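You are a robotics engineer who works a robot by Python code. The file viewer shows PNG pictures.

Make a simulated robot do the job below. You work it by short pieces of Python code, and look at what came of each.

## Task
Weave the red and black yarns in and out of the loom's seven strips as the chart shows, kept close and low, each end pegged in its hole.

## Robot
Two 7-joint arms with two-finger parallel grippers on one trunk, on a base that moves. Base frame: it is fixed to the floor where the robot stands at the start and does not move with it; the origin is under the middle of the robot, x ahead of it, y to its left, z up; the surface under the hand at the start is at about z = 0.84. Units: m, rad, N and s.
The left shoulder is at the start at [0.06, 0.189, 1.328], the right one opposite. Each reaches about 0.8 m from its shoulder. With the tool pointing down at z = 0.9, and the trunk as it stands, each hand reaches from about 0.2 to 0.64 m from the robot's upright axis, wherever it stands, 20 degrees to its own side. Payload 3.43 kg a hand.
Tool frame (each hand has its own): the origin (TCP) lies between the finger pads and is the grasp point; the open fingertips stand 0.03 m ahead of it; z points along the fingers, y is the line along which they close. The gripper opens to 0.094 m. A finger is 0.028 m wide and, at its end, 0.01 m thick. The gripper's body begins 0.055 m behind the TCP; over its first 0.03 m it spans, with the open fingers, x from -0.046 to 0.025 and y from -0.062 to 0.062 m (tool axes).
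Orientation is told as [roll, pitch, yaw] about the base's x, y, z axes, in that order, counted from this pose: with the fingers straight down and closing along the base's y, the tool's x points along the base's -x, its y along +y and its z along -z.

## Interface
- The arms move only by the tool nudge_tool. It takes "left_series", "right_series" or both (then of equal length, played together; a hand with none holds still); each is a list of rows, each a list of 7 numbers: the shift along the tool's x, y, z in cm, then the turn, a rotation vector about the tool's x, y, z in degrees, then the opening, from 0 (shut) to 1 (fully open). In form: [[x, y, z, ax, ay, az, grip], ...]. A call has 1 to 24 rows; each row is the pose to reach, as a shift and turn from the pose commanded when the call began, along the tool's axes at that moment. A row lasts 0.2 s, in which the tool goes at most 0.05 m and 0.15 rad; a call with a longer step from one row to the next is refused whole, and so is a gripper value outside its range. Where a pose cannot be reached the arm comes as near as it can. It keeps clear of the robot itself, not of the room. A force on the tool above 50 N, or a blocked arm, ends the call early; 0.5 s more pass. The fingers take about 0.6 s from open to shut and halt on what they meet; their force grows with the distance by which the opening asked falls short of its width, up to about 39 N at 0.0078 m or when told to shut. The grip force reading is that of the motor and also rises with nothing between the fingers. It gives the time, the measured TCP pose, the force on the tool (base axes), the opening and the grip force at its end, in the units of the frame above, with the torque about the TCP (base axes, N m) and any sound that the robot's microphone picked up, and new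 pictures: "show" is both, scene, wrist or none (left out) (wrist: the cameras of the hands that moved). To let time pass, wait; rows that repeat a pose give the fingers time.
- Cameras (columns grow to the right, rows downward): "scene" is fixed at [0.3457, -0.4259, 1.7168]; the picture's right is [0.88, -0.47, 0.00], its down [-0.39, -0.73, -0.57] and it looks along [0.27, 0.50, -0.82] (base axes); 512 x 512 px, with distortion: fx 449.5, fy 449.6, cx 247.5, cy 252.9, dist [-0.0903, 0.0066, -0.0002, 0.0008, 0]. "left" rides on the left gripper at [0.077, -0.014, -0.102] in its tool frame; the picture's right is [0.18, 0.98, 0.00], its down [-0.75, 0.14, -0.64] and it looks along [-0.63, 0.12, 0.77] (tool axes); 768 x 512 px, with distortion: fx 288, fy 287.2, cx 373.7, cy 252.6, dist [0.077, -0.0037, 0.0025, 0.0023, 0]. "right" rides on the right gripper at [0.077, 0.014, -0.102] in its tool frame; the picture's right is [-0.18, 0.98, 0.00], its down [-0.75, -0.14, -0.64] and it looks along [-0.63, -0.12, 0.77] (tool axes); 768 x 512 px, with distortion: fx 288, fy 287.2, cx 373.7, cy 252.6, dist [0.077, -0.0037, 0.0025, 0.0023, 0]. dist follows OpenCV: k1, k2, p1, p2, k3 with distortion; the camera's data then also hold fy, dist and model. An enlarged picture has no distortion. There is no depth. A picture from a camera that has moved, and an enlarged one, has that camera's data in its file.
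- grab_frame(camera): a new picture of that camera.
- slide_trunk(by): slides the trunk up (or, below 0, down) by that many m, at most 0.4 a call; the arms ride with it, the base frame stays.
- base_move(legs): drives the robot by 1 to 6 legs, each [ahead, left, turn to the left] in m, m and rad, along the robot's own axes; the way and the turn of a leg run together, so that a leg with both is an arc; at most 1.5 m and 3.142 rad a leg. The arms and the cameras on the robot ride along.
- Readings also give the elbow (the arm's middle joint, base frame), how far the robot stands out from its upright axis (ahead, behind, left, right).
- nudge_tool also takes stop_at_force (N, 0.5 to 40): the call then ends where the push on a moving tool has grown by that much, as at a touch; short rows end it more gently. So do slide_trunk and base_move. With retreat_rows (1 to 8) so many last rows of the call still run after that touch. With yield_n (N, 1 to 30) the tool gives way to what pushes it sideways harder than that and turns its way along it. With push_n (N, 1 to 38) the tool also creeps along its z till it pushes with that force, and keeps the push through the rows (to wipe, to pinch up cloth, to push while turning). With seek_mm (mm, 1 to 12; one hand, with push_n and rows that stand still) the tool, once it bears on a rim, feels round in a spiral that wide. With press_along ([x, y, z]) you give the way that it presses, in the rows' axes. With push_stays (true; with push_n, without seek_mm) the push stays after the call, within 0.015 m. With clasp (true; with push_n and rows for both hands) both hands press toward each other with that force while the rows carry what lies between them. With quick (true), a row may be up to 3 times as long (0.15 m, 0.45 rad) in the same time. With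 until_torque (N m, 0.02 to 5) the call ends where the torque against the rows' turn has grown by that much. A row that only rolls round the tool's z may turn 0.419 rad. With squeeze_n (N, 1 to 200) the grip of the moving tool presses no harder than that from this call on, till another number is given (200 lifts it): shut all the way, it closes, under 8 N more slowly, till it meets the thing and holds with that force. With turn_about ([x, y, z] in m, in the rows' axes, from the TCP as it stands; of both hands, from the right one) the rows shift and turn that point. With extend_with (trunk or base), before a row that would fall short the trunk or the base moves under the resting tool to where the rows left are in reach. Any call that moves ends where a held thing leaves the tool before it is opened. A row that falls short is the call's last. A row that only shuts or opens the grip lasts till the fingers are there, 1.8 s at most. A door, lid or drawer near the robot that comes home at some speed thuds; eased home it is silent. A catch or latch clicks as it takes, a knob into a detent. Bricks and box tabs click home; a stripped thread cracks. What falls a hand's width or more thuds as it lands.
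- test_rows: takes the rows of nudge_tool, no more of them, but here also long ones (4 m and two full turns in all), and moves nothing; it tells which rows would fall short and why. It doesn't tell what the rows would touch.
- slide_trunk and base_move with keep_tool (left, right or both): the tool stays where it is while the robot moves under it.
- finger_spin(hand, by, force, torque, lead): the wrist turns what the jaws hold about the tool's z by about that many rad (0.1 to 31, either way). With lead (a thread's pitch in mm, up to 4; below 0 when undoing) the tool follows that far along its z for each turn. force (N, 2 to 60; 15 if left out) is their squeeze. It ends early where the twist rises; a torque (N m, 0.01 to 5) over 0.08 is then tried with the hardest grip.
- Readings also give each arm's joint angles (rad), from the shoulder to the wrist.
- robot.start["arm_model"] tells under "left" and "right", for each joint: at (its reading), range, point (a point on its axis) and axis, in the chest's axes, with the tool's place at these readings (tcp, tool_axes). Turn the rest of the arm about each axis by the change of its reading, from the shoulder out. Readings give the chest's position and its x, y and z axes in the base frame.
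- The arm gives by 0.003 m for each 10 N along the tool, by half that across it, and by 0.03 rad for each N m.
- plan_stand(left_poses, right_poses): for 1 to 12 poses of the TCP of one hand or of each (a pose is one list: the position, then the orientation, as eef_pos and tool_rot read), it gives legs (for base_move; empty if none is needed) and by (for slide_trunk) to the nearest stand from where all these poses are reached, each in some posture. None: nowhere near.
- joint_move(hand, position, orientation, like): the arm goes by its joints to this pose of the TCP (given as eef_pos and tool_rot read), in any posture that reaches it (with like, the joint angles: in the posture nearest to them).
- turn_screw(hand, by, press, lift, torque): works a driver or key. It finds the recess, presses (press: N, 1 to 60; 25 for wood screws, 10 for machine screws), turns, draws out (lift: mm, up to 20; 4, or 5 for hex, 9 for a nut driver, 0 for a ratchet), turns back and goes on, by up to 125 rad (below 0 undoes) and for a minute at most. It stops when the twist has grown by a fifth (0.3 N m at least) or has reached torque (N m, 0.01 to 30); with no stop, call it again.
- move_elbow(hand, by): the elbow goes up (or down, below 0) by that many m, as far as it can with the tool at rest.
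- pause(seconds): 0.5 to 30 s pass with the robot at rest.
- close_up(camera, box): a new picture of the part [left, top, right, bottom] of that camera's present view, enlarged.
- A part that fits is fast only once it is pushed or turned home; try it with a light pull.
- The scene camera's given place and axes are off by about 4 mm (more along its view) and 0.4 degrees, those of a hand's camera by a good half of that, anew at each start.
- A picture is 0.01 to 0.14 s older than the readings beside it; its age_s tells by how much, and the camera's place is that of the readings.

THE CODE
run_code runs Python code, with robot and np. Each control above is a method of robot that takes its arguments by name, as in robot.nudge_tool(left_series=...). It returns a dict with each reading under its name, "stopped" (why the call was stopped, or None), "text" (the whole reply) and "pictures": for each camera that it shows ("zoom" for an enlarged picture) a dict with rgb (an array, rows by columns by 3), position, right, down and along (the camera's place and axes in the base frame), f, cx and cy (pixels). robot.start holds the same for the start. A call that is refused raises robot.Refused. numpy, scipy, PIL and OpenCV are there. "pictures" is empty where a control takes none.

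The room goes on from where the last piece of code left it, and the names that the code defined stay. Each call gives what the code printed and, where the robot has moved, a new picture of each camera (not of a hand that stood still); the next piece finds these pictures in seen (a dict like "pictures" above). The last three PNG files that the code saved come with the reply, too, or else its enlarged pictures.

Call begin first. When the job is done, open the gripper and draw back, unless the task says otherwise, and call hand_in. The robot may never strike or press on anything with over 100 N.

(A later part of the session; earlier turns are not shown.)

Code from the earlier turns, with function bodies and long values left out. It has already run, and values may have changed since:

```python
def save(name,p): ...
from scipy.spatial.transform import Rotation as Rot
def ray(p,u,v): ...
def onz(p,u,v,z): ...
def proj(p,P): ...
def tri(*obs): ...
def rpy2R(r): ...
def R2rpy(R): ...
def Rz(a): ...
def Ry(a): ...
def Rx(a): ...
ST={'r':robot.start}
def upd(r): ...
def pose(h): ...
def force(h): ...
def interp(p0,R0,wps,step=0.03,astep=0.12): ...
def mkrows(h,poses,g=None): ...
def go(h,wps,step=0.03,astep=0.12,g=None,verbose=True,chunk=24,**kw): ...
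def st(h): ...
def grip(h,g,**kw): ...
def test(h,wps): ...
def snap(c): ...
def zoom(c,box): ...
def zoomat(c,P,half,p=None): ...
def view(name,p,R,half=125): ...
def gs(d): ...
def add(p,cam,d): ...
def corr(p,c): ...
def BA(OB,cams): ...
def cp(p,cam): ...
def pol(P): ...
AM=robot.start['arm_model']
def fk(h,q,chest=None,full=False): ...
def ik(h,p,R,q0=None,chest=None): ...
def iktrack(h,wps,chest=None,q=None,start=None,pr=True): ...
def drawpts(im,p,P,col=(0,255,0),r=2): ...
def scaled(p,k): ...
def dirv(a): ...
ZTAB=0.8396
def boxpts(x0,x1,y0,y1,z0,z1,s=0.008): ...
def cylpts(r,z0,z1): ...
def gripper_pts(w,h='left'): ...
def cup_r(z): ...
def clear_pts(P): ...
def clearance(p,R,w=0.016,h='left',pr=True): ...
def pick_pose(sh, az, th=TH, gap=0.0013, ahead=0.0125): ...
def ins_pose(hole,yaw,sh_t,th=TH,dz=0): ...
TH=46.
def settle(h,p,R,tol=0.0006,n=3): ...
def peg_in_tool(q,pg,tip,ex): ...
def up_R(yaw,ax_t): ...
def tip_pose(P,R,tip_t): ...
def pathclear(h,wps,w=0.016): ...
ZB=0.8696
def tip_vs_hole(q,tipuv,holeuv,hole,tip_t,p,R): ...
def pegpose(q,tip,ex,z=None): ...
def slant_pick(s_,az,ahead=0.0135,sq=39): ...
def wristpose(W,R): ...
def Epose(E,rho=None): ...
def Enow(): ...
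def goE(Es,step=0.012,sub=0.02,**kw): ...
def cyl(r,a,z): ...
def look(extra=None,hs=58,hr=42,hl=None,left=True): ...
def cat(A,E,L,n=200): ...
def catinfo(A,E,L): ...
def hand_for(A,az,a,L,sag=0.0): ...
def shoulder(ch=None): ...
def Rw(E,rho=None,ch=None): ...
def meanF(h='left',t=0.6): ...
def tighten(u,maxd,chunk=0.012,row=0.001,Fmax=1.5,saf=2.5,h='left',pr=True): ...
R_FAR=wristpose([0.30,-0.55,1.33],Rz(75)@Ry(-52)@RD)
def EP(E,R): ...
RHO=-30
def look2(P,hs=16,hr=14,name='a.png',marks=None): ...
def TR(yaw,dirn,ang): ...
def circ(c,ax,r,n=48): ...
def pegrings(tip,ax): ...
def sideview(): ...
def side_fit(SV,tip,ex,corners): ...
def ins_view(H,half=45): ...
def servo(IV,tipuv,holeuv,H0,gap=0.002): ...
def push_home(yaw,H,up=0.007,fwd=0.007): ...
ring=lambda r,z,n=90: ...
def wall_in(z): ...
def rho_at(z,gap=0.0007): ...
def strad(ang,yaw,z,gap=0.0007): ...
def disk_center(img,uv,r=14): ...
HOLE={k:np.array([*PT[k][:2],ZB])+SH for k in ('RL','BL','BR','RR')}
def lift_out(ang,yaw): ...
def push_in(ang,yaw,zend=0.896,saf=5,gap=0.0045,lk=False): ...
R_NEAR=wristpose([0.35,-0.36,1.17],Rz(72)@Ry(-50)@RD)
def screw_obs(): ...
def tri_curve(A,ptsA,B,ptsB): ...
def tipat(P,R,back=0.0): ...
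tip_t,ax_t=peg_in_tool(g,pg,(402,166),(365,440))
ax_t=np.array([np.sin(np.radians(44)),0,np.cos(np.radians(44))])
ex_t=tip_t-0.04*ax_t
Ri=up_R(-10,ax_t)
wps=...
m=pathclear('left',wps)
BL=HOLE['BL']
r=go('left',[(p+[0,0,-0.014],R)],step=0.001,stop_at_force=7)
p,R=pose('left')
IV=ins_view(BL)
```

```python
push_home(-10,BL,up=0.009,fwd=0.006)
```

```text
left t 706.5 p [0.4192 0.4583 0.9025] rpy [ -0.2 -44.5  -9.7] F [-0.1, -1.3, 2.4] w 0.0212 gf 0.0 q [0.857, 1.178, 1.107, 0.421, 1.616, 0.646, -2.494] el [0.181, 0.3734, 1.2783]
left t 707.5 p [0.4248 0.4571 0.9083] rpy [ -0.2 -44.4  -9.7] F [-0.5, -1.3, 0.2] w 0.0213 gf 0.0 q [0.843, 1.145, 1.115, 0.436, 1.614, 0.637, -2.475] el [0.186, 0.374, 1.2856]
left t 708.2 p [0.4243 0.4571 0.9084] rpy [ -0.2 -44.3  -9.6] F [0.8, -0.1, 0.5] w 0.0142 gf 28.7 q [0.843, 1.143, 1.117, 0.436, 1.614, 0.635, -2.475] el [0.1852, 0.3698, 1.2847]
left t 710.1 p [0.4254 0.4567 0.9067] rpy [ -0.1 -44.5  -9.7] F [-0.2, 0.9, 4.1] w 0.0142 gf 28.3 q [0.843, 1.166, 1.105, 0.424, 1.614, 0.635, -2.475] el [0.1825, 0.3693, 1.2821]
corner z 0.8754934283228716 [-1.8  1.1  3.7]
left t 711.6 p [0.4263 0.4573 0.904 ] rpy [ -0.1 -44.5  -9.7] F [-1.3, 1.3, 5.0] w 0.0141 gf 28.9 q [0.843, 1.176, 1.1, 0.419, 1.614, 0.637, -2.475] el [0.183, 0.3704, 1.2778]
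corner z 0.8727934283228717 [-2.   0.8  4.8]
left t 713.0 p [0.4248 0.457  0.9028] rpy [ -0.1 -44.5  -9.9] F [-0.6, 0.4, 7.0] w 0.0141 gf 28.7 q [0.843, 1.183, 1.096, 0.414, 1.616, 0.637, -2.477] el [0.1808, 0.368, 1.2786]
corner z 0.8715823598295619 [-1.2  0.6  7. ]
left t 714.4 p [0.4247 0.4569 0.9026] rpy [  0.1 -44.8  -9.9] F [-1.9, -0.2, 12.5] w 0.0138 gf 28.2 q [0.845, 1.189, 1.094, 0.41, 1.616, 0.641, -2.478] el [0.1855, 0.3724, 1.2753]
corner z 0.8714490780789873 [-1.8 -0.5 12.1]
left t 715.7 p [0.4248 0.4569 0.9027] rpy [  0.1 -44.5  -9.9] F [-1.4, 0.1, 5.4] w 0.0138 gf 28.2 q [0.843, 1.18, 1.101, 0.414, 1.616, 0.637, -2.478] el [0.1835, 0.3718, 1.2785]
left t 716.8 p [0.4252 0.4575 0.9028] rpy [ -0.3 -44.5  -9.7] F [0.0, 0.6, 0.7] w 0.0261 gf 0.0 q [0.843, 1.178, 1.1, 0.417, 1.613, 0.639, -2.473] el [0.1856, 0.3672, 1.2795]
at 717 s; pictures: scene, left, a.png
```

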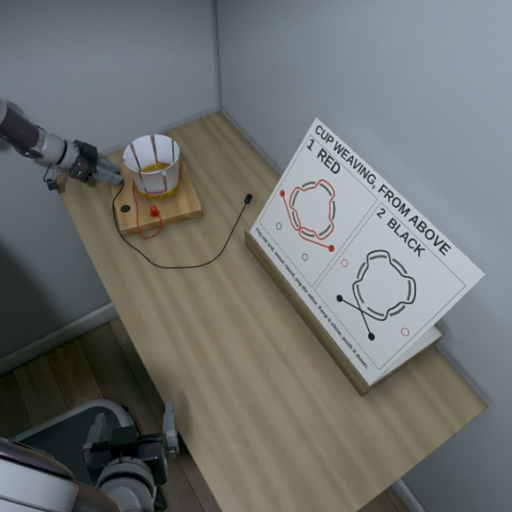

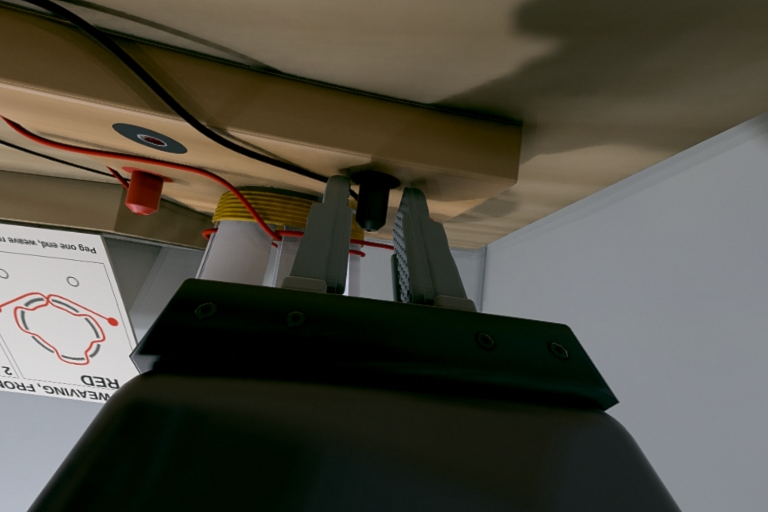

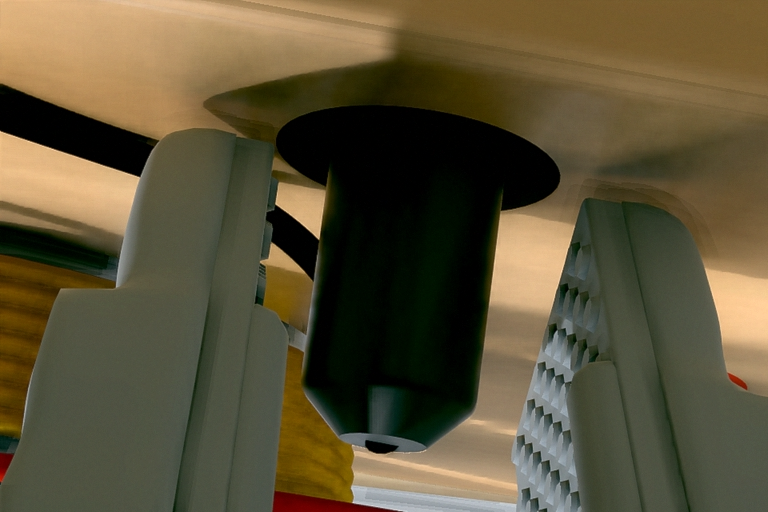

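```python
z=zoomat('left',[BL[0],BL[1],ZB+0.010],45); im1=np.clip((z['rgb']/255.)**0.4*255,0,255).astype(np.uint8)
p,R=pose('left')
go('left',[(p+[0,0,0.004],R),(p+[0,0,0.006]-R[:,2]*0.05,R)],step=0.008)
z=zoomat('left',[BL[0],BL[1],ZB+0.010],45); im2=np.clip((z['rgb']/255.)**0.5*255,0,255).astype(np.uint8)
save('a.png',np.hstack([im1,im2]))
print(ST['r']['text'])
```

```text
left t 718.7 p [0.3902 0.4626 0.9448] rpy [ -0.2 -44.5  -9.6] F [0.2, -0.7, -0.3] w 0.0261 gf 0.1 q [0.922, 0.911, 1.285, 0.532, 1.585, 0.672, -2.529] el [0.1638, 0.3755, 1.3246]
time: 718.7
left_eef_pos: [0.3902, 0.4626, 0.9448]
left_tool_rot: [-0.004, -0.776, -0.167]
left_force: [0.2, -0.7, -0.3]
left_ft_torque: [0.02, 0.04, 0.0]
left_grip_width: 0.0261
left_gripper_force: 0.1
left_joint angles: [0.922, 0.911, 1.285, 0.532, 1.585, 0.672, -2.529]
left_elbow: [0.1638, 0.3755, 1.3246]
right_eef_pos: [0.2772, -0.2094, 1.0382]
right_tool_rot: [0.004, -0.87, 1.251]
right_force: [0.2, 0.2, -0.9]
right_ft_torque: [0.0, -0.02, -0.01]
right_grip_width: 0.094
right_gripper_force: 0.0
right_joint angles: [0.682, 0.667, 0.866, 1.696, -1.869, -0.841, -0.106]
right_elbow: [0.2185, -0.3509, 1.4394]
left joints allow a turn about the tool's z of: [0.698, -5.934]
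trunk travel left (down, up): [-0.92, 0.07]
robot x, y, heading: [-0.0398, -0.0015, -0.002]
stands out: [0.462, 0.246, 0.542, 0.429]
chest position: [-0.0377, 0.0005, 1.3482]
chest axes: [[1.0, -0.0025, -0.001], [0.0025, 1.0, -0.0004], [0.001, 0.0004, 1.0]]
at 719 s; pictures: scene, left, a.png
```

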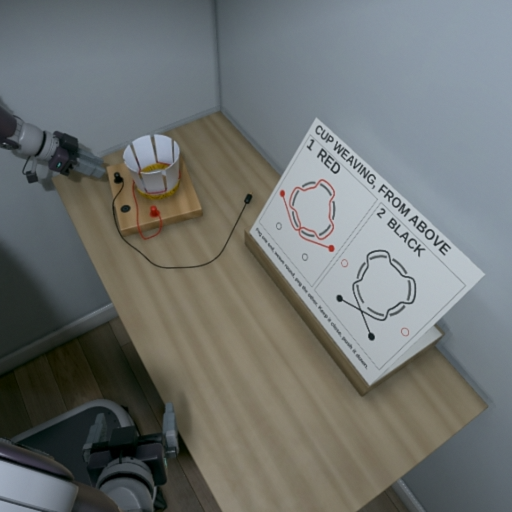

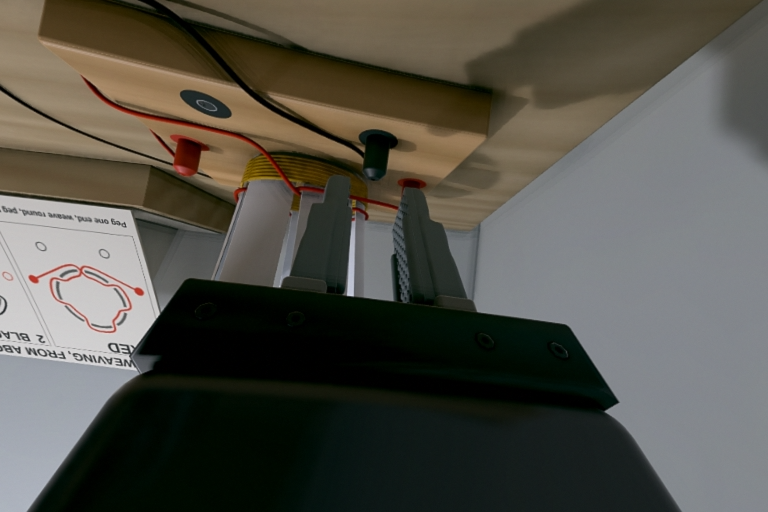

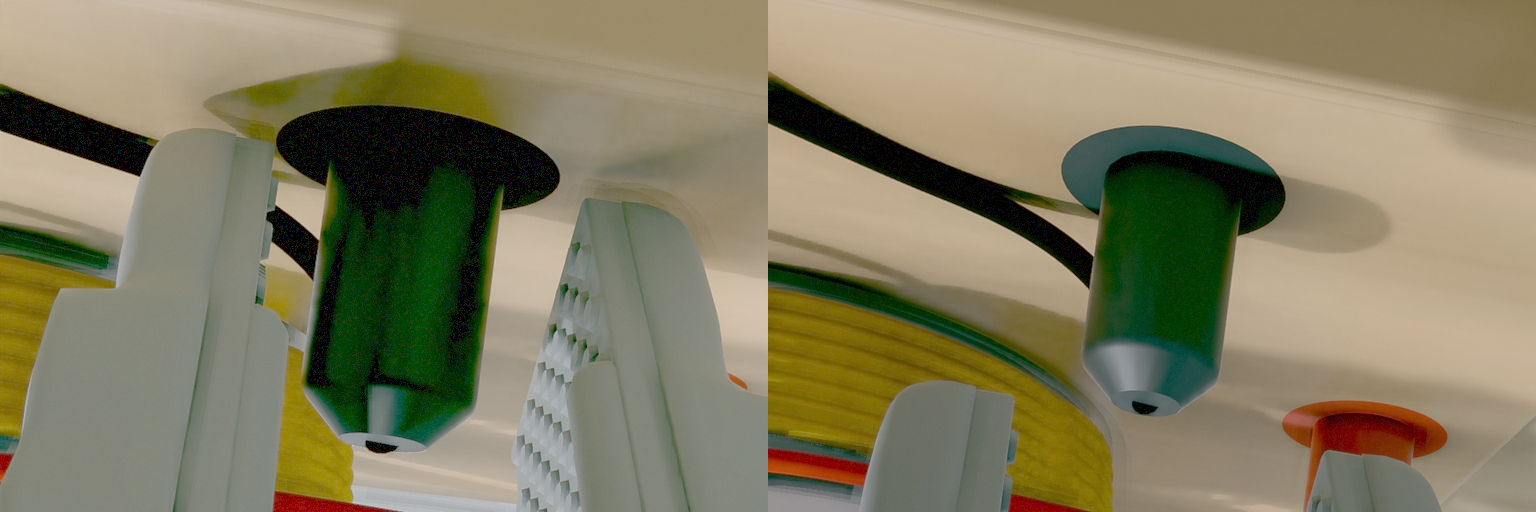

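```python
p,R=pose('left')
go('left',[(p+[-0.01,-0.01,0.10],R)],step=0.03)
z=zoomat('scene',[0.723,0.256,ZTAB+0.008],25); save('a.png',z['rgb']); ZB2=cp(z,'scene')
print(TH,RHO,R_FAR,R_NEAR,tip_t,ax_t,ex_t)
```

```text
left t 720.1 p [0.382  0.4515 1.0444] rpy [ -0.1 -44.4  -9.7] F [0.4, -1.1, 0.4] w 0.0261 gf 0.0 q [0.923, 0.417, 1.436, 0.817, 1.51, 0.674, -2.433] el [0.1465, 0.3523, 1.418]
46.0 -30 (array([ 0.3418, -0.394 ,  1.2038]), array([[-0.1593, -0.9659,  0.204 ],
       [-0.5947,  0.2588,  0.7612],
       [-0.788 ,  0.    , -0.6157]])) (array([ 0.3985, -0.2106,  1.0382]), array([[-0.1986, -0.9511,  0.2367],
       [-0.6113,  0.309 ,  0.7286],
       [-0.766 ,  0.    , -0.6428]])) [0.0119 0.     0.0463] [0.6947 0.     0.7193] [-0.0159  0.      0.0175]
at 720 s; pictures: scene, left, a.png
```

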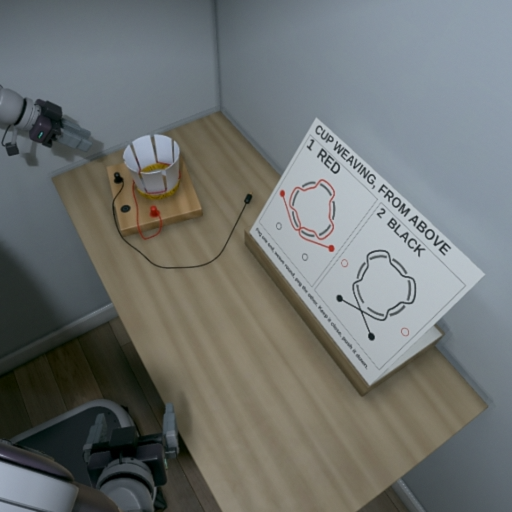

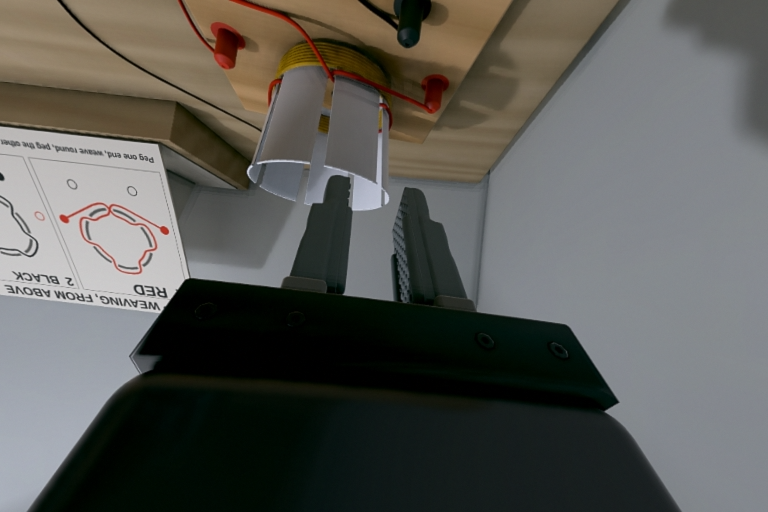

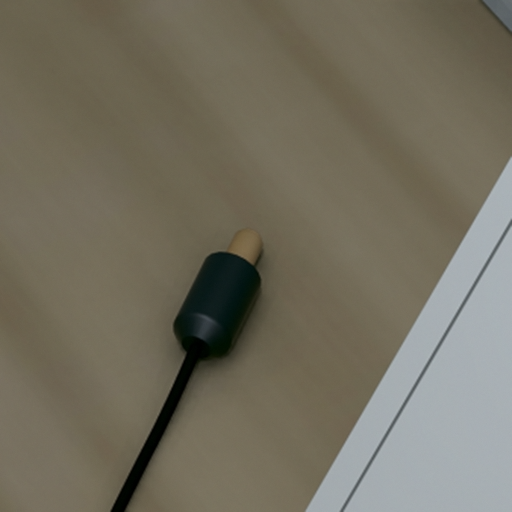

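```python
sh,az=pegpose(ZB2,(249,232),(198,346))
pp,Rp=pick_pose(sh,az,TH,gap=0.0,ahead=0.0135); print(pp)
clearance(pp,Rp,0.034)
```

```text
tip [0.7389 0.2695 0.8476] exit [0.7091 0.2417 0.8476] az 43.1 len 0.0408
[0.7099 0.2424 0.8705]
fingers {'cup': 136, 'wall': 347, 'back': 69, 'base': 71, 'table': 0} body {'cup': 107, 'wall': 354, 'back': 87, 'base': 45, 'table': 37}
at 720 s; pictures: none, as the robot has not moved
```

```python
p,R=pose('left')
def roll(R,a): return R@Rot.from_rotvec([0,0,np.radians(a)]).as_matrix()
w1=(np.array([0.42,0.33,1.10]),roll(Rz(10)@R,-70)); w2=(np.array([0.48,0.25,1.08]),roll(Rz(25)@R,-140)); w3=(np.array([0.56,0.24,1.05]),Rp)
q=iktrack('left',[w1,w2,w3]); pathclear('left',[w1,w2,w3],0.034)
ch=np.array(ST['r']['chest position'])+[0.125,0,-0.08]
print(ik('left',pp,Rp,q,ch)); print(ik('left',pp+[0,0,0.04],Rp,q,ch))
```

```text
[0.42 0.33 1.1 ] q [ 0.51  0.01  1.47  1.29  2.32  0.48 -1.54] err 0.0000 0.000 wrist [0.277 0.33  1.247]
[0.48 0.25 1.08] q [ 0.17  0.07  1.64  0.91  2.84  0.21 -0.33] err 0.0021 0.139 wrist [0.345 0.242 1.234]
[0.56 0.24 1.05] q [-0.11  0.69  1.28  0.47  1.73 -0.59  2.06] err 0.0033 0.224 wrist [0.452 0.139 1.192]
{'cup': 68, 'wall': 77, 'back': 219, 'base': 148, 'table': 176}
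(array([-0.0986,  1.2416,  0.9405,  0.2752,  1.7049, -0.5783,  2.084 ]), np.float64(2.6423856192741416e-07), np.float64(3.031029619813074e-06))
(array([-0.0985,  1.052 ,  1.0505,  0.3374,  1.7312, -0.5808,  2.0525]), np.float64(1.6637384912430472e-07), np.float64(2.1021475451209425e-06))
at 720 s; pictures: none, as the robot has not moved
```

```python
w1=(np.array([0.40,0.38,1.07]),TR(-30,0,20)); w2=(np.array([0.44,0.28,1.05]),TR(-80,30,12)); w3=(np.array([0.50,0.25,1.04]),TR(-120,43,30)); w4=(np.array([0.56,0.24,1.03]),Rp)
q=iktrack('left',[w1,w2,w3,w4]); pathclear('left',[w1,w2,w3,w4],0.034)
print(ik('left',pp,Rp,q,ch)); print(AM['left']['range'])
```

```text
[0.4  0.38 1.07] q [ 0.56  0.36  1.01  1.33  0.95  0.22 -1.99] err 0.0000 0.000 wrist [0.33  0.38  1.263]
[0.44 0.28 1.05] q [ 0.19  0.58  0.76  1.4  -0.32  0.22 -1.28] err 0.0000 0.000 wrist [0.403 0.259 1.251]
[0.5  0.25 1.04] q [-0.02  0.53  1.16  0.9  -1.18  0.38 -0.99] err 0.0000 0.000 wrist [0.425 0.18  1.218]
[0.56 0.24 1.03] q [-0.11  0.78  1.15  0.59 -1.53  0.58 -0.94] err 0.0000 0.000 wrist [0.452 0.139 1.172]
{'cup': 53, 'wall': 82, 'back': 219, 'base': 130, 'table': 159}
(array([-0.0987,  1.2408,  0.8612,  0.4038, -1.511 ,  0.5734, -0.969 ]), np.float64(2.2785966675456928e-07), np.float64(2.9841000249149184e-06))
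[[-2.25147, 2.25147], [-0.31416, 2.70526], [-0.45379, 1.65806], [0.03491, 2.56563], [-2.86234, 2.86234], [-2.00713, 0.95993], [-3.00197, 3.00197]]
at 720 s; pictures: none, as the robot has not moved
```

```python
r=go('left',[w1,w2,w3,w4],step=0.03,g=0.36)
if not r.get('fail'):
    r=upd(robot.base_move(legs=[[0.12,0,0]])); print(r['stopped'],r['robot x, y, heading'])
    r=upd(robot.slide_trunk(by=-0.07)); print(r['stopped'],r['chest position']); st('left'); st('right')
```

```text
left t 727.2 p [0.5614 0.2385 1.0321] rpy [  -0.3   45.6 -136.9] F [0.7, 0.0, 0.1] w 0.0342 gf 0.1 q [-0.113, 0.878, 0.857, 0.902, -1.688, 0.586, -0.738] el [0.2921, 0.1559, 1.3972]
None [0.0818, 0.0039, -0.001]
None [0.0815, 0.0001, 1.2875]
left t 730.5 p [0.6785 0.2387 0.9632] rpy [  -0.3   45.6 -136.8] F [0.6, 0.0, 0.6] w 0.0342 gf 0.0 q [-0.113, 0.881, 0.871, 0.881, -1.681, 0.586, -0.745] el [0.4095, 0.1568, 1.3263]
right t 730.5 p [ 0.3964 -0.2109  0.9681] rpy [  0.2 -49.8  71.7] F [0.5, -0.1, 0.1] w 0.094 gf 0.1 q [0.684, 0.689, 0.885, 1.662, -1.864, -0.84, -0.115] el [0.3388, -0.3553, 1.3733]
at 731 s; pictures: scene, right, left
```

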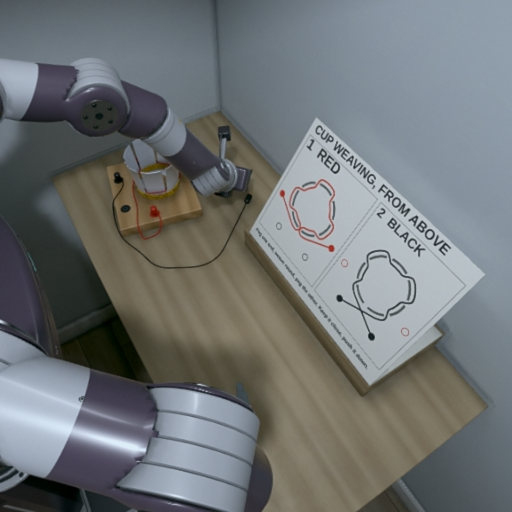

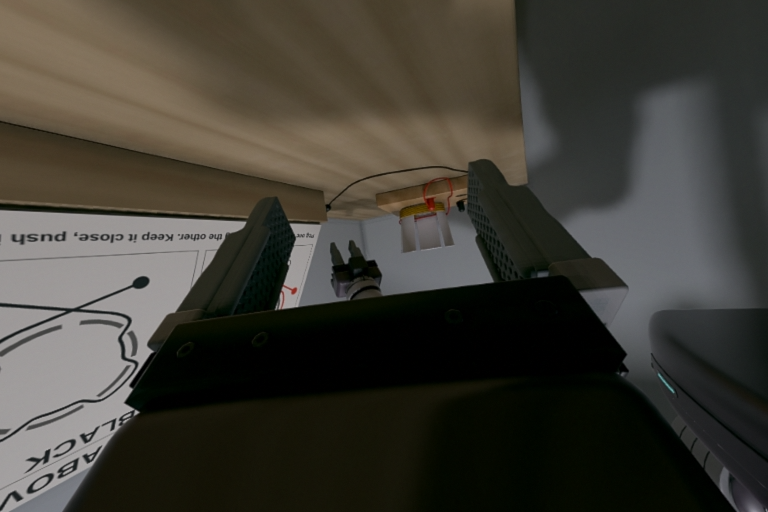

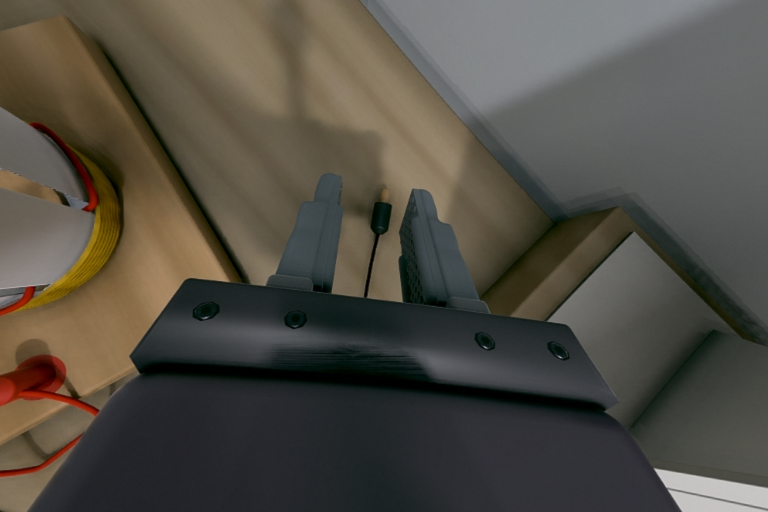

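```python
r=go('left',[(pp+[0,0,0.04],Rp)],step=0.015)
z=zoomat('left',sh,45); Q=cp(z,'left'); save('a.png',np.clip(z['rgb']*1.4,0,255).astype(np.uint8))
```

```text
left t 732.0 p [0.7103 0.2434 0.9102] rpy [   0.1   45.7 -137. ] F [0.8, -0.3, 0.9] w 0.0342 gf 0.0 q [-0.094, 1.206, 0.674, 0.693, -1.616, 0.567, -0.846] el [0.4278, 0.1634, 1.2631]
at 732 s; pictures: scene, left, a.png
```

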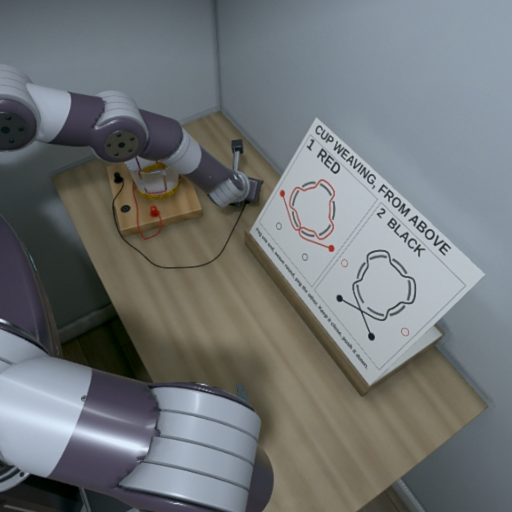

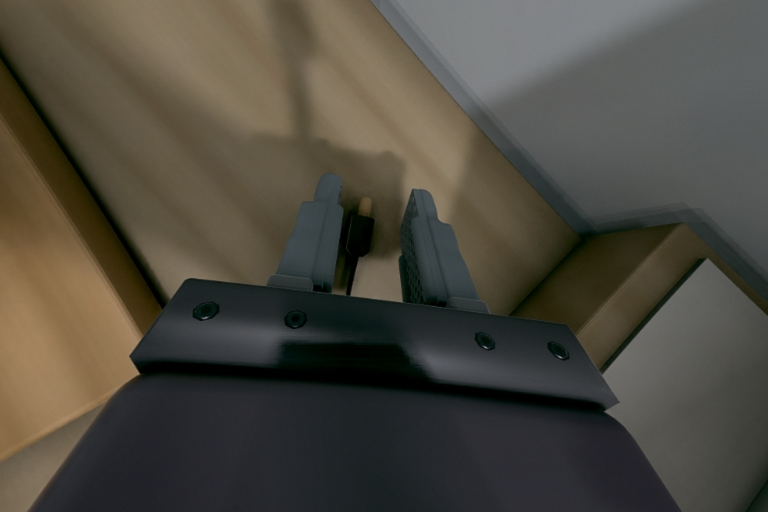

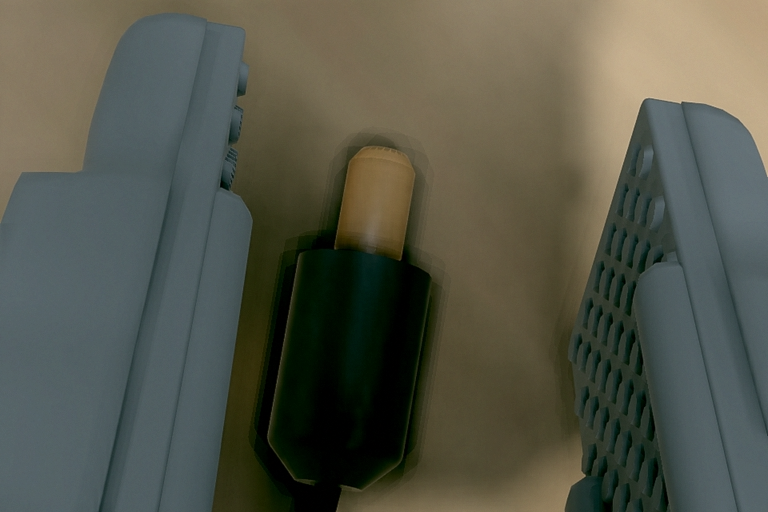

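```python
sh,az=pegpose(Q,(383,152),(326,482))
pg,g=slant_pick(sh,az,sq=32)
Qg=cp(g,'left'); save('a.png',np.clip(g['rgb']*1.6,0,255).astype(np.uint8))
```

```text
tip [0.7375 0.2694 0.8476] exit [0.7078 0.2433 0.8476] az 41.3 len 0.0395
left t 734.2 p [0.7071 0.2444 0.872 ] rpy [   0.    46.2 -138.9] F [-0.5, 0.6, 0.1] w 0.0342 gf 0.1 q [-0.089, 1.34, 0.66, 0.588, -1.688, 0.553, -0.805] el [0.4226, 0.1611, 1.226]
off [-0.9659  0.8219  1.4895]
left t 735.0 p [0.7073 0.2421 0.8708] rpy [   0.1   45.8 -138.4] F [0.5, 0.4, 0.1] w 0.0342 gf 0.1 q [-0.093, 1.353, 0.635, 0.593, -1.658, 0.553, -0.826] el [0.4221, 0.1617, 1.2246]
left t 736.3 p [0.7076 0.2422 0.8709] rpy [  -0.3   45.5 -138.4] F [0.4, -0.2, 0.9] w 0.0144 gf 28.5 q [-0.093, 1.356, 0.625, 0.599, -1.649, 0.553, -0.836] el [0.4234, 0.1628, 1.2258]
at 736 s; pictures: scene, left, a.png
```

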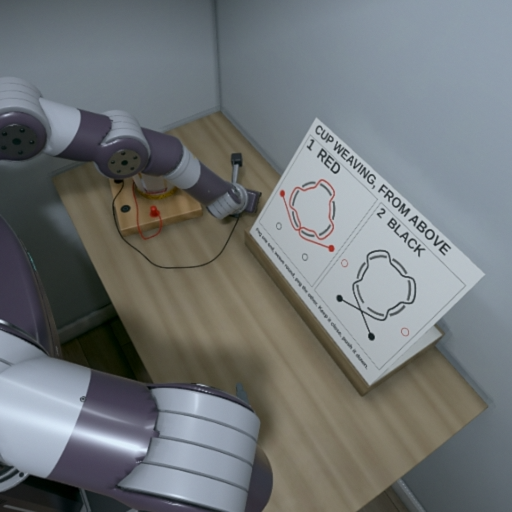

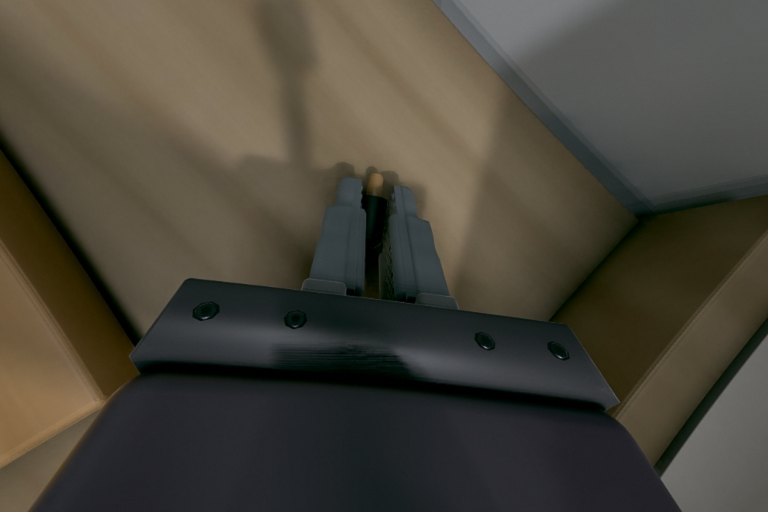

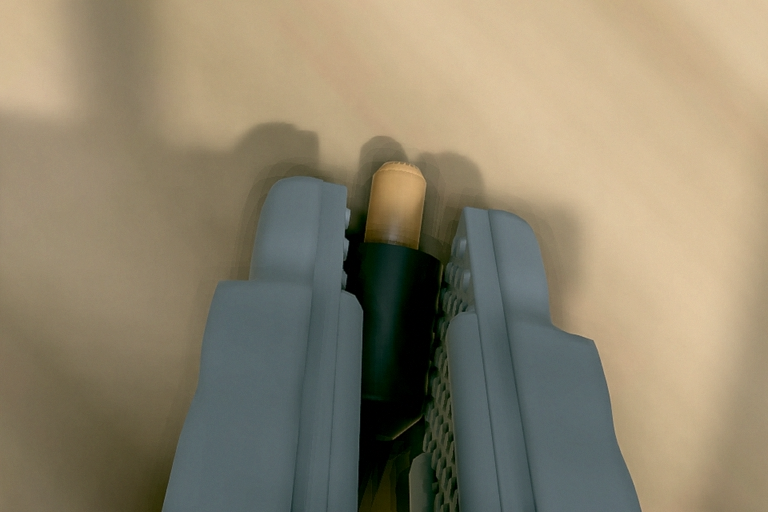

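```python
tip_t,ax_t=peg_in_tool(Qg,pg,(400,166),(378,437)); print(tip_t,ax_t)
tip_t[1]=0; ax_t[1]=0; ax_t/=np.linalg.norm(ax_t); ex_t=tip_t-0.040*ax_t; print(ex_t)
p,R=pose('left')
go('left',[(p+[0,0,0.03],R),(p+[-0.03,-0.03,0.08],R)],step=0.012)
r=upd(robot.base_move(legs=[[-0.082,0,0]])); print(r['stopped'],r['robot x, y, heading'])
r=upd(robot.slide_trunk(by=0.12)); print(r['stopped'],r['chest position'],r['trunk travel left (down, up)']); st('left'); st('right')
print(HOLE,{k:pol(np.r_[v[:2],ZB]) for k,v in HOLE.items()})
```

```text
[0.012  0.001  0.0454] [ 0.6999 -0.0522  0.7123]
[-0.016   0.      0.0169]
left t 738.5 p [0.6776 0.212  0.951 ] rpy [  -0.3   45.5 -138.5] F [-0.5, -0.1, -0.7] w 0.0144 gf 28.3 q [-0.168, 0.916, 0.869, 0.857, -1.674, 0.597, -0.73] el [0.4105, 0.1425, 1.3174]
None [-0.001, 0.0007, -0.001]
None [0.001, -0.0003, 1.4043] [-0.98, 0.01]
left t 742.6 p [0.5971 0.2097 1.0706] rpy [  -0.1   46.  -138.5] F [0.7, 0.7, -1.0] w 0.0144 gf 28.5 q [-0.169, 0.908, 0.871, 0.867, -1.686, 0.6, -0.714] el [0.3287, 0.1402, 1.4362]
right t 742.6 p [ 0.316  -0.21    1.0884] rpy [  0.3 -49.8  71.6] F [-0.2, 0.1, -0.4] w 0.094 gf 0.0 q [0.684, 0.693, 0.864, 1.684, -1.859, -0.838, -0.122] el [0.258, -0.3527, 1.4974]
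{'RL': array([0.5123, 0.4816, 0.8696]), 'BL': array([0.4418, 0.4522, 0.8696]), 'BR': array([0.4264, 0.3493, 0.8696]), 'RR': array([0.4855, 0.2999, 0.8696])} {'RL': (np.float64(0.09631597621558911), np.float64(99.86226018402635), np.float64(0.8696)), 'BL': (np.float64(0.10885812541381419), np.float64(143.0386576150562), np.float64(0.8696)), 'BR': (np.float64(0.10904397515652602), np.float64(200.08566472101407), np.float64(0.8696)), 'RR': (np.float64(0.09695996827756351), np.float64(243.4913652169705), np.float64(0.8696))}
at 743 s; pictures: scene, right, left
```

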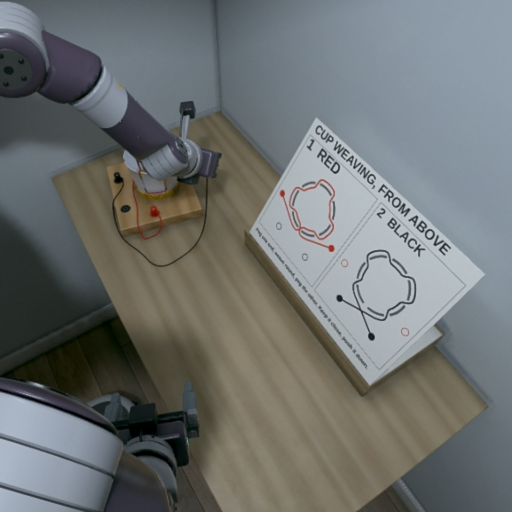

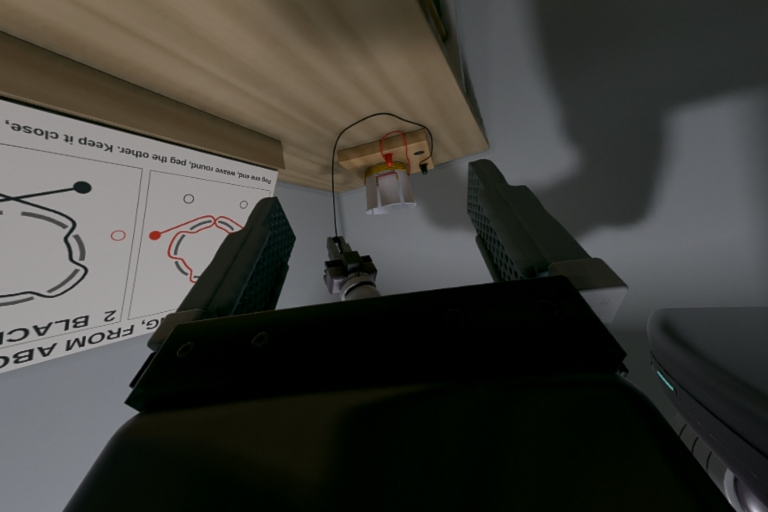

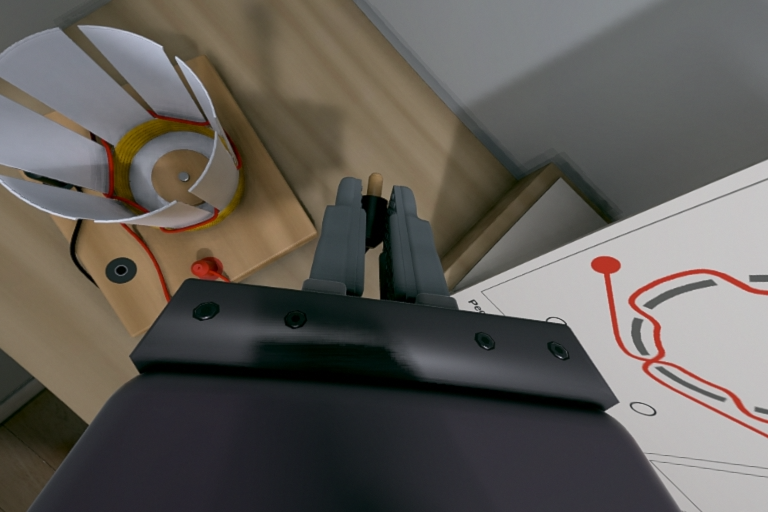

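```python
RHO=-130
print(Enow())
Es=[(0.53,0.15,1.10),(0.45,0.13,1.20),(0.42,0.17,1.32),(0.42,0.24,1.42),(0.46,0.28,1.44),(0.5,0.33,1.45),(0.53,0.37,1.45)]
q=iktrack('left',[Epose(E) for E in Es])
A0=np.array([BL[0],BL[1],ZB+0.024])
for E in Es: catinfo(A0,E,0.66)
```

```text
[0.5978 0.2104 1.0473]
[0.541 0.161 1.117] q [-0.05  0.92  0.35  1.21  0.    0.66 -2.3 ] err 0.0000 0.000 wrist [0.541 0.161 1.322]
[0.462 0.141 1.217] q [-0.11  0.47  0.42  1.62  0.    0.63 -2.3 ] err 0.0000 0.000 wrist [0.462 0.141 1.422]
[0.428 0.182 1.338] q [-0.01  0.06  0.36  1.88  0.01  0.66 -2.32] err 0.0000 0.000 wrist [0.391 0.184 1.54 ]
[0.422 0.253 1.44 ] q [ 0.19 -0.13  0.26  1.89  0.03  0.75 -2.33] err 0.0000 0.000 wrist [0.347 0.242 1.63 ]
[0.459 0.292 1.46 ] q [ 0.27 -0.05  0.24  1.78  0.03  0.7  -2.33] err 0.0000 0.000 wrist [0.367 0.271 1.642]
[0.496 0.342 1.47 ] q [ 0.35  0.06  0.22  1.65  0.04  0.65 -2.33] err 0.0000 0.000 wrist [0.392 0.308 1.643]
[0.524 0.381 1.47 ] q [ 0.41  0.17  0.21  1.54  0.04  0.61 -2.33] err 0.0000 0.000 wrist [0.413 0.338 1.637]
a 0.073 zmin 0.731 rim crossing [  0.214 268.541   0.979] dist 0.291 slack 0.284
a 0.081 zmin 0.785 rim crossing [  0.223 248.967   0.98 ] dist 0.274 slack 0.215
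a 0.072 zmin 0.836 rim crossing [  0.18  234.911   0.98 ] dist 0.213 slack 0.148
a 0.052 zmin 0.868 rim crossing [  0.128 217.282   0.978] dist 0.144 slack 0.092
a 0.038 zmin 0.868 rim crossing [  0.091 215.474   0.978] dist 0.119 slack 0.087
a 0.026 zmin 0.864 rim crossing [  0.05  206.299   0.979] dist 0.097 slack 0.087
a 0.021 zmin 0.861 rim crossing [  0.022 167.688   0.981] dist 0.089 slack 0.091
at 743 s; pictures: none, as the robot has not moved
```

```python
goE([(0.56,0.16,1.09),(0.50,0.12,1.16),(0.43,0.11,1.26),(0.40,0.15,1.37)],step=0.008)
look(left=False,hs=70,hr=50);
```

```text
E [0.4017 0.1479 1.3696] pol [  0.271 241.977   1.37 ] F [0.1, 0.4, 0.6] q [-0.07, 0.038, 0.086, 2.082, 0.017, 0.682, -2.318] w 0.0144
at 758 s; pictures: scene, left, a.png
```

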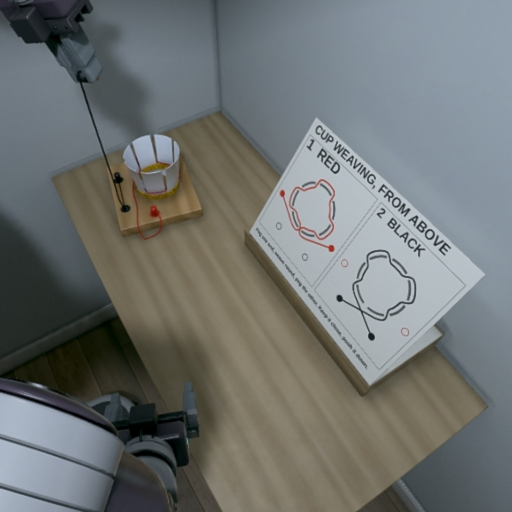

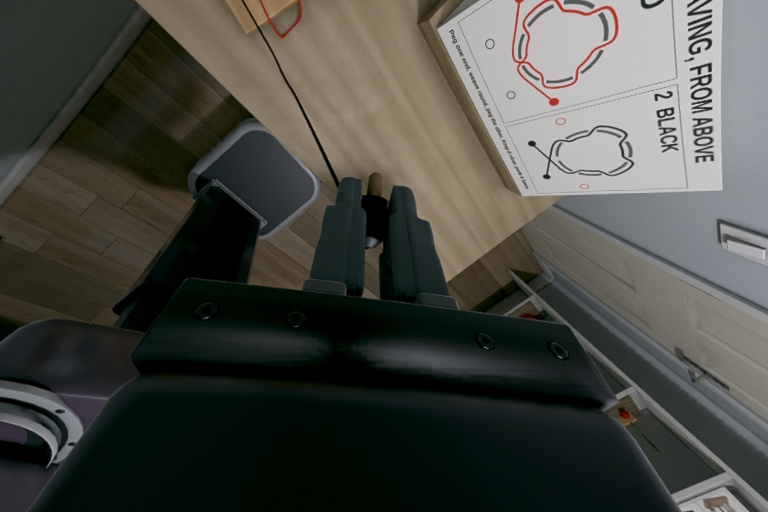

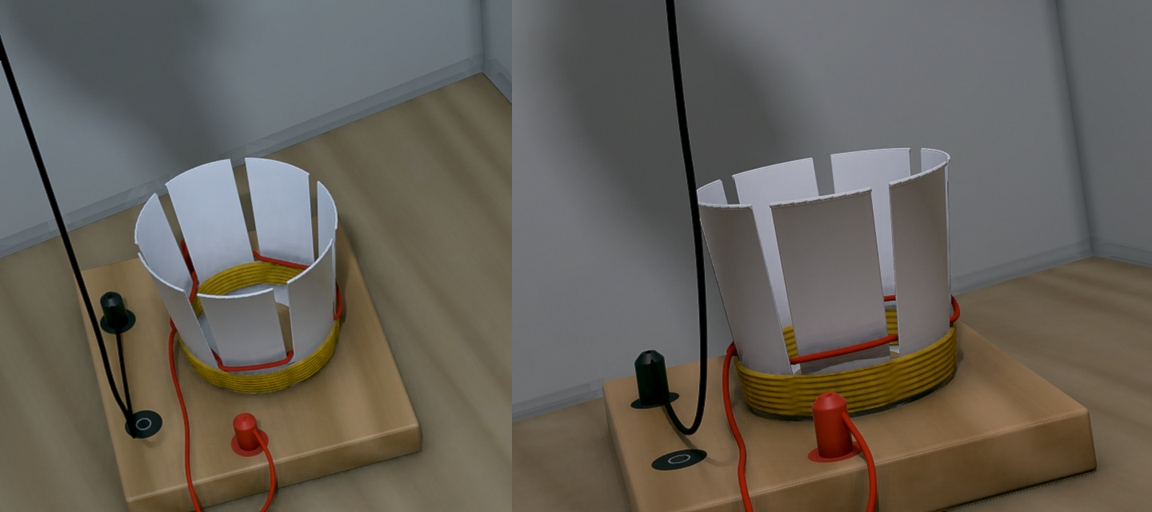

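```python
A0=np.array([BL[0],BL[1],ZB+0.024])
catinfo(A0,Enow(),0.66)
E1=hand_for(A0,266,0.14,0.66); print(E1)
goE([E1],step=0.006)
catinfo(A0,Enow(),0.66)
look(left=False,hs=70,hr=50);
```

```text
a 0.095 zmin 0.869 rim crossing [  0.175 229.666   0.98 ] dist 0.200 slack 0.094
[0.4198 0.1372 1.4283]
E [0.4184 0.1369 1.4282] pol [  0.273 246.156   1.428] F [-0.7, 0.4, 0.6] q [-0.096, -0.031, 0.028, 2.03, 0.017, 0.723, -2.316] w 0.0144
a 0.141 zmin 0.894 rim crossing [  0.128 219.899   0.979] dist 0.148 slack 0.039
at 762 s; pictures: scene, left, a.png
```

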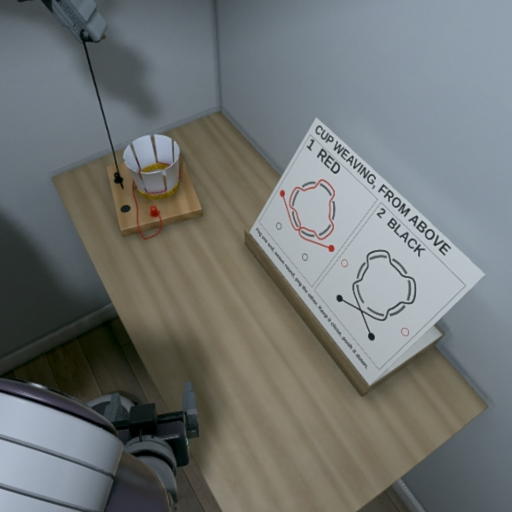

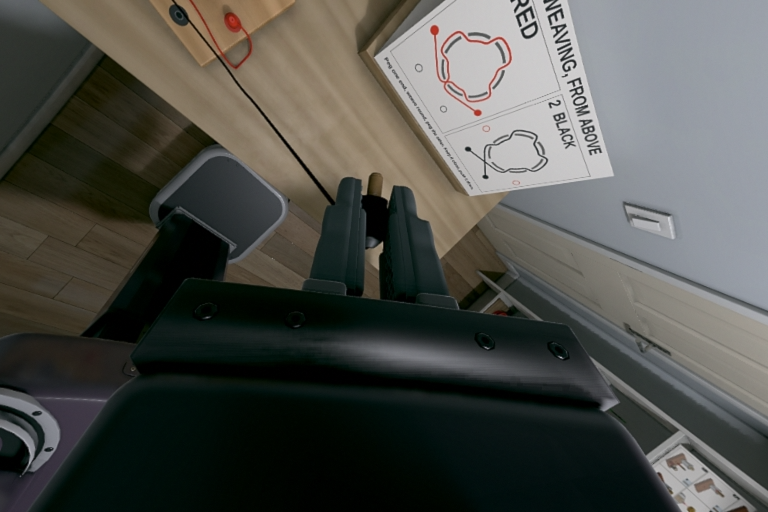

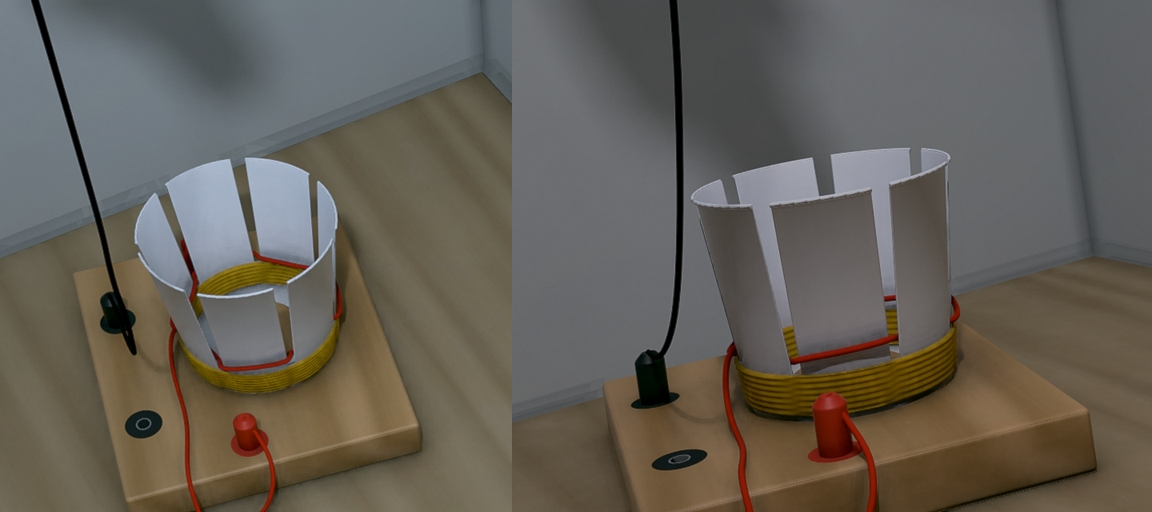

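```python
Es=[hand_for(A0,a,0.145,0.66)+[0,0,0.003] for a in (275,285,295)]
print(Es); iktrack('left',[Epose(E) for E in Es])
goE(Es,step=0.006)
catinfo(A0,Enow(),0.66)
look(left=True,hs=58,hr=42);
```

```text
[array([0.4699, 0.1314, 1.4273]), array([0.5252, 0.1412, 1.4273]), array([0.5779, 0.1603, 1.4273])]
[0.473 0.143 1.447] q [-0.09  0.1   0.03  1.9   0.03  0.66 -2.33] err 0.0000 0.000 wrist [0.384 0.155 1.631]
[0.527 0.153 1.447] q [-0.06  0.23  0.02  1.76  0.03  0.61 -2.32] err 0.0000 0.000 wrist [0.425 0.163 1.625]
[0.578 0.173 1.447] q [-0.02  0.36  0.    1.62  0.03  0.57 -2.32] err 0.0000 0.000 wrist [0.463 0.178 1.617]
E [0.5779 0.1598 1.4279] pol [  0.232 282.201   1.428] F [0.2, 1.7, 0.6] q [-0.016, 0.339, 0.023, 1.621, 0.045, 0.562, -2.335] w 0.0144
a 0.151 zmin 0.894 rim crossing [  0.071 249.131   0.979] dist 0.146 slack 0.036
at 769 s; pictures: scene, left, a.png
```

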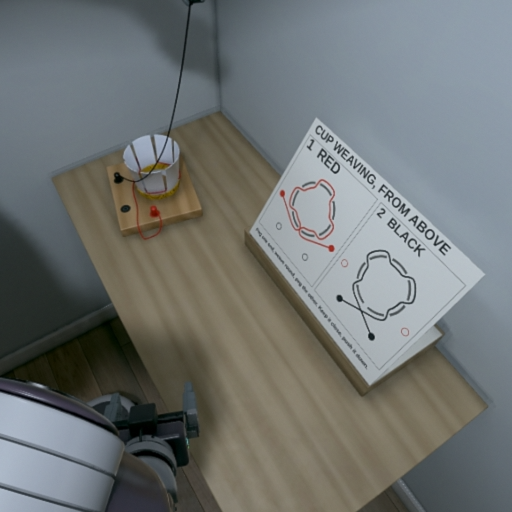

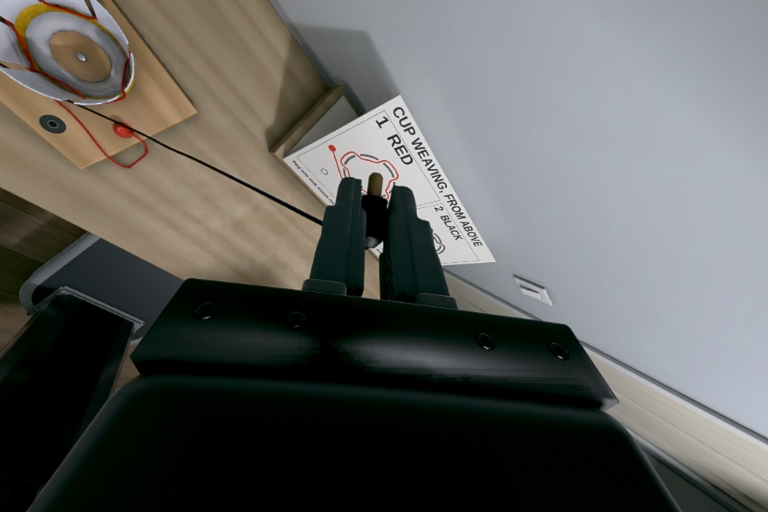

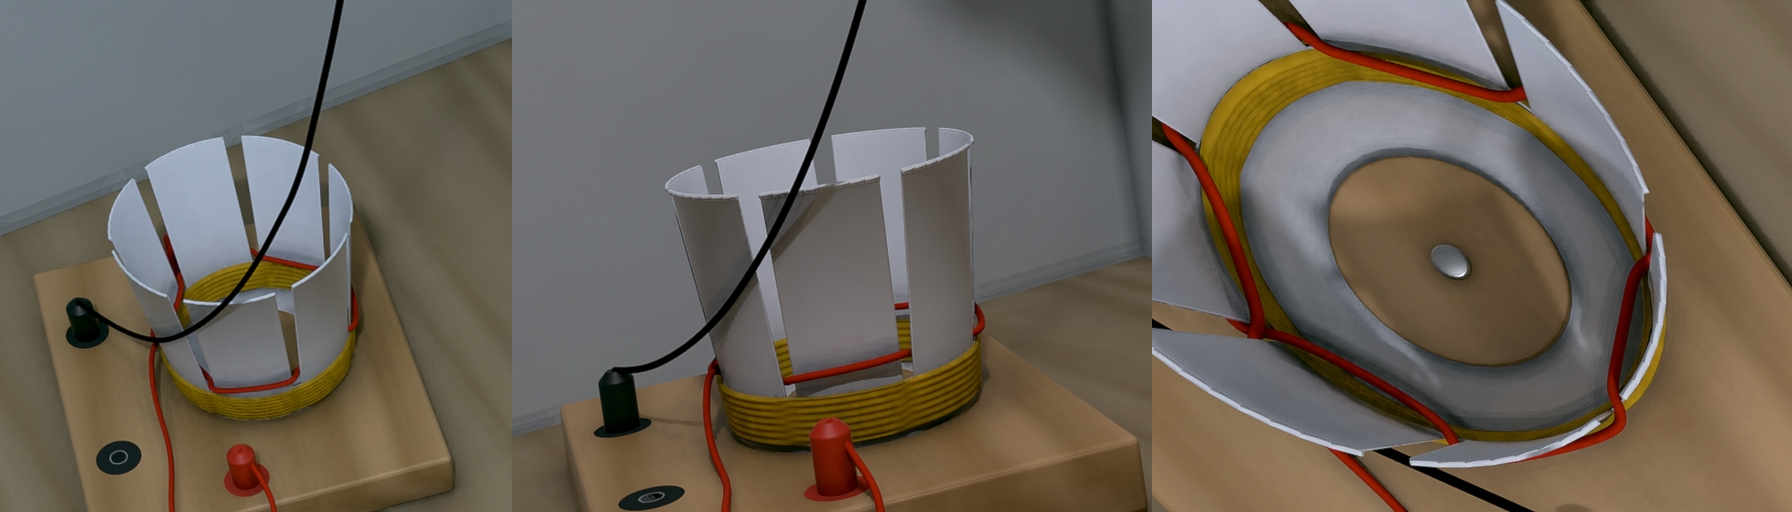

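```python
Es=[hand_for(A0,300,0.12,0.66),hand_for(A0,308,0.10,0.66),hand_for(A0,318,0.095,0.658)]
print(Es)
goE(Es,step=0.006)
look(left=True,hs=58,hr=42);
```

```text
[array([0.5862, 0.2021, 1.4444]), array([0.601 , 0.2484, 1.4611]), array([0.6278, 0.2847, 1.4634])]
E [0.6267 0.2836 1.4629] pol [  0.142 313.506   1.463] F [0.6, -0.7, 0.4] q [0.197, 0.44, -0.012, 1.438, 0.028, 0.543, -2.307] w 0.0144
at 776 s; pictures: scene, left, a.png
```

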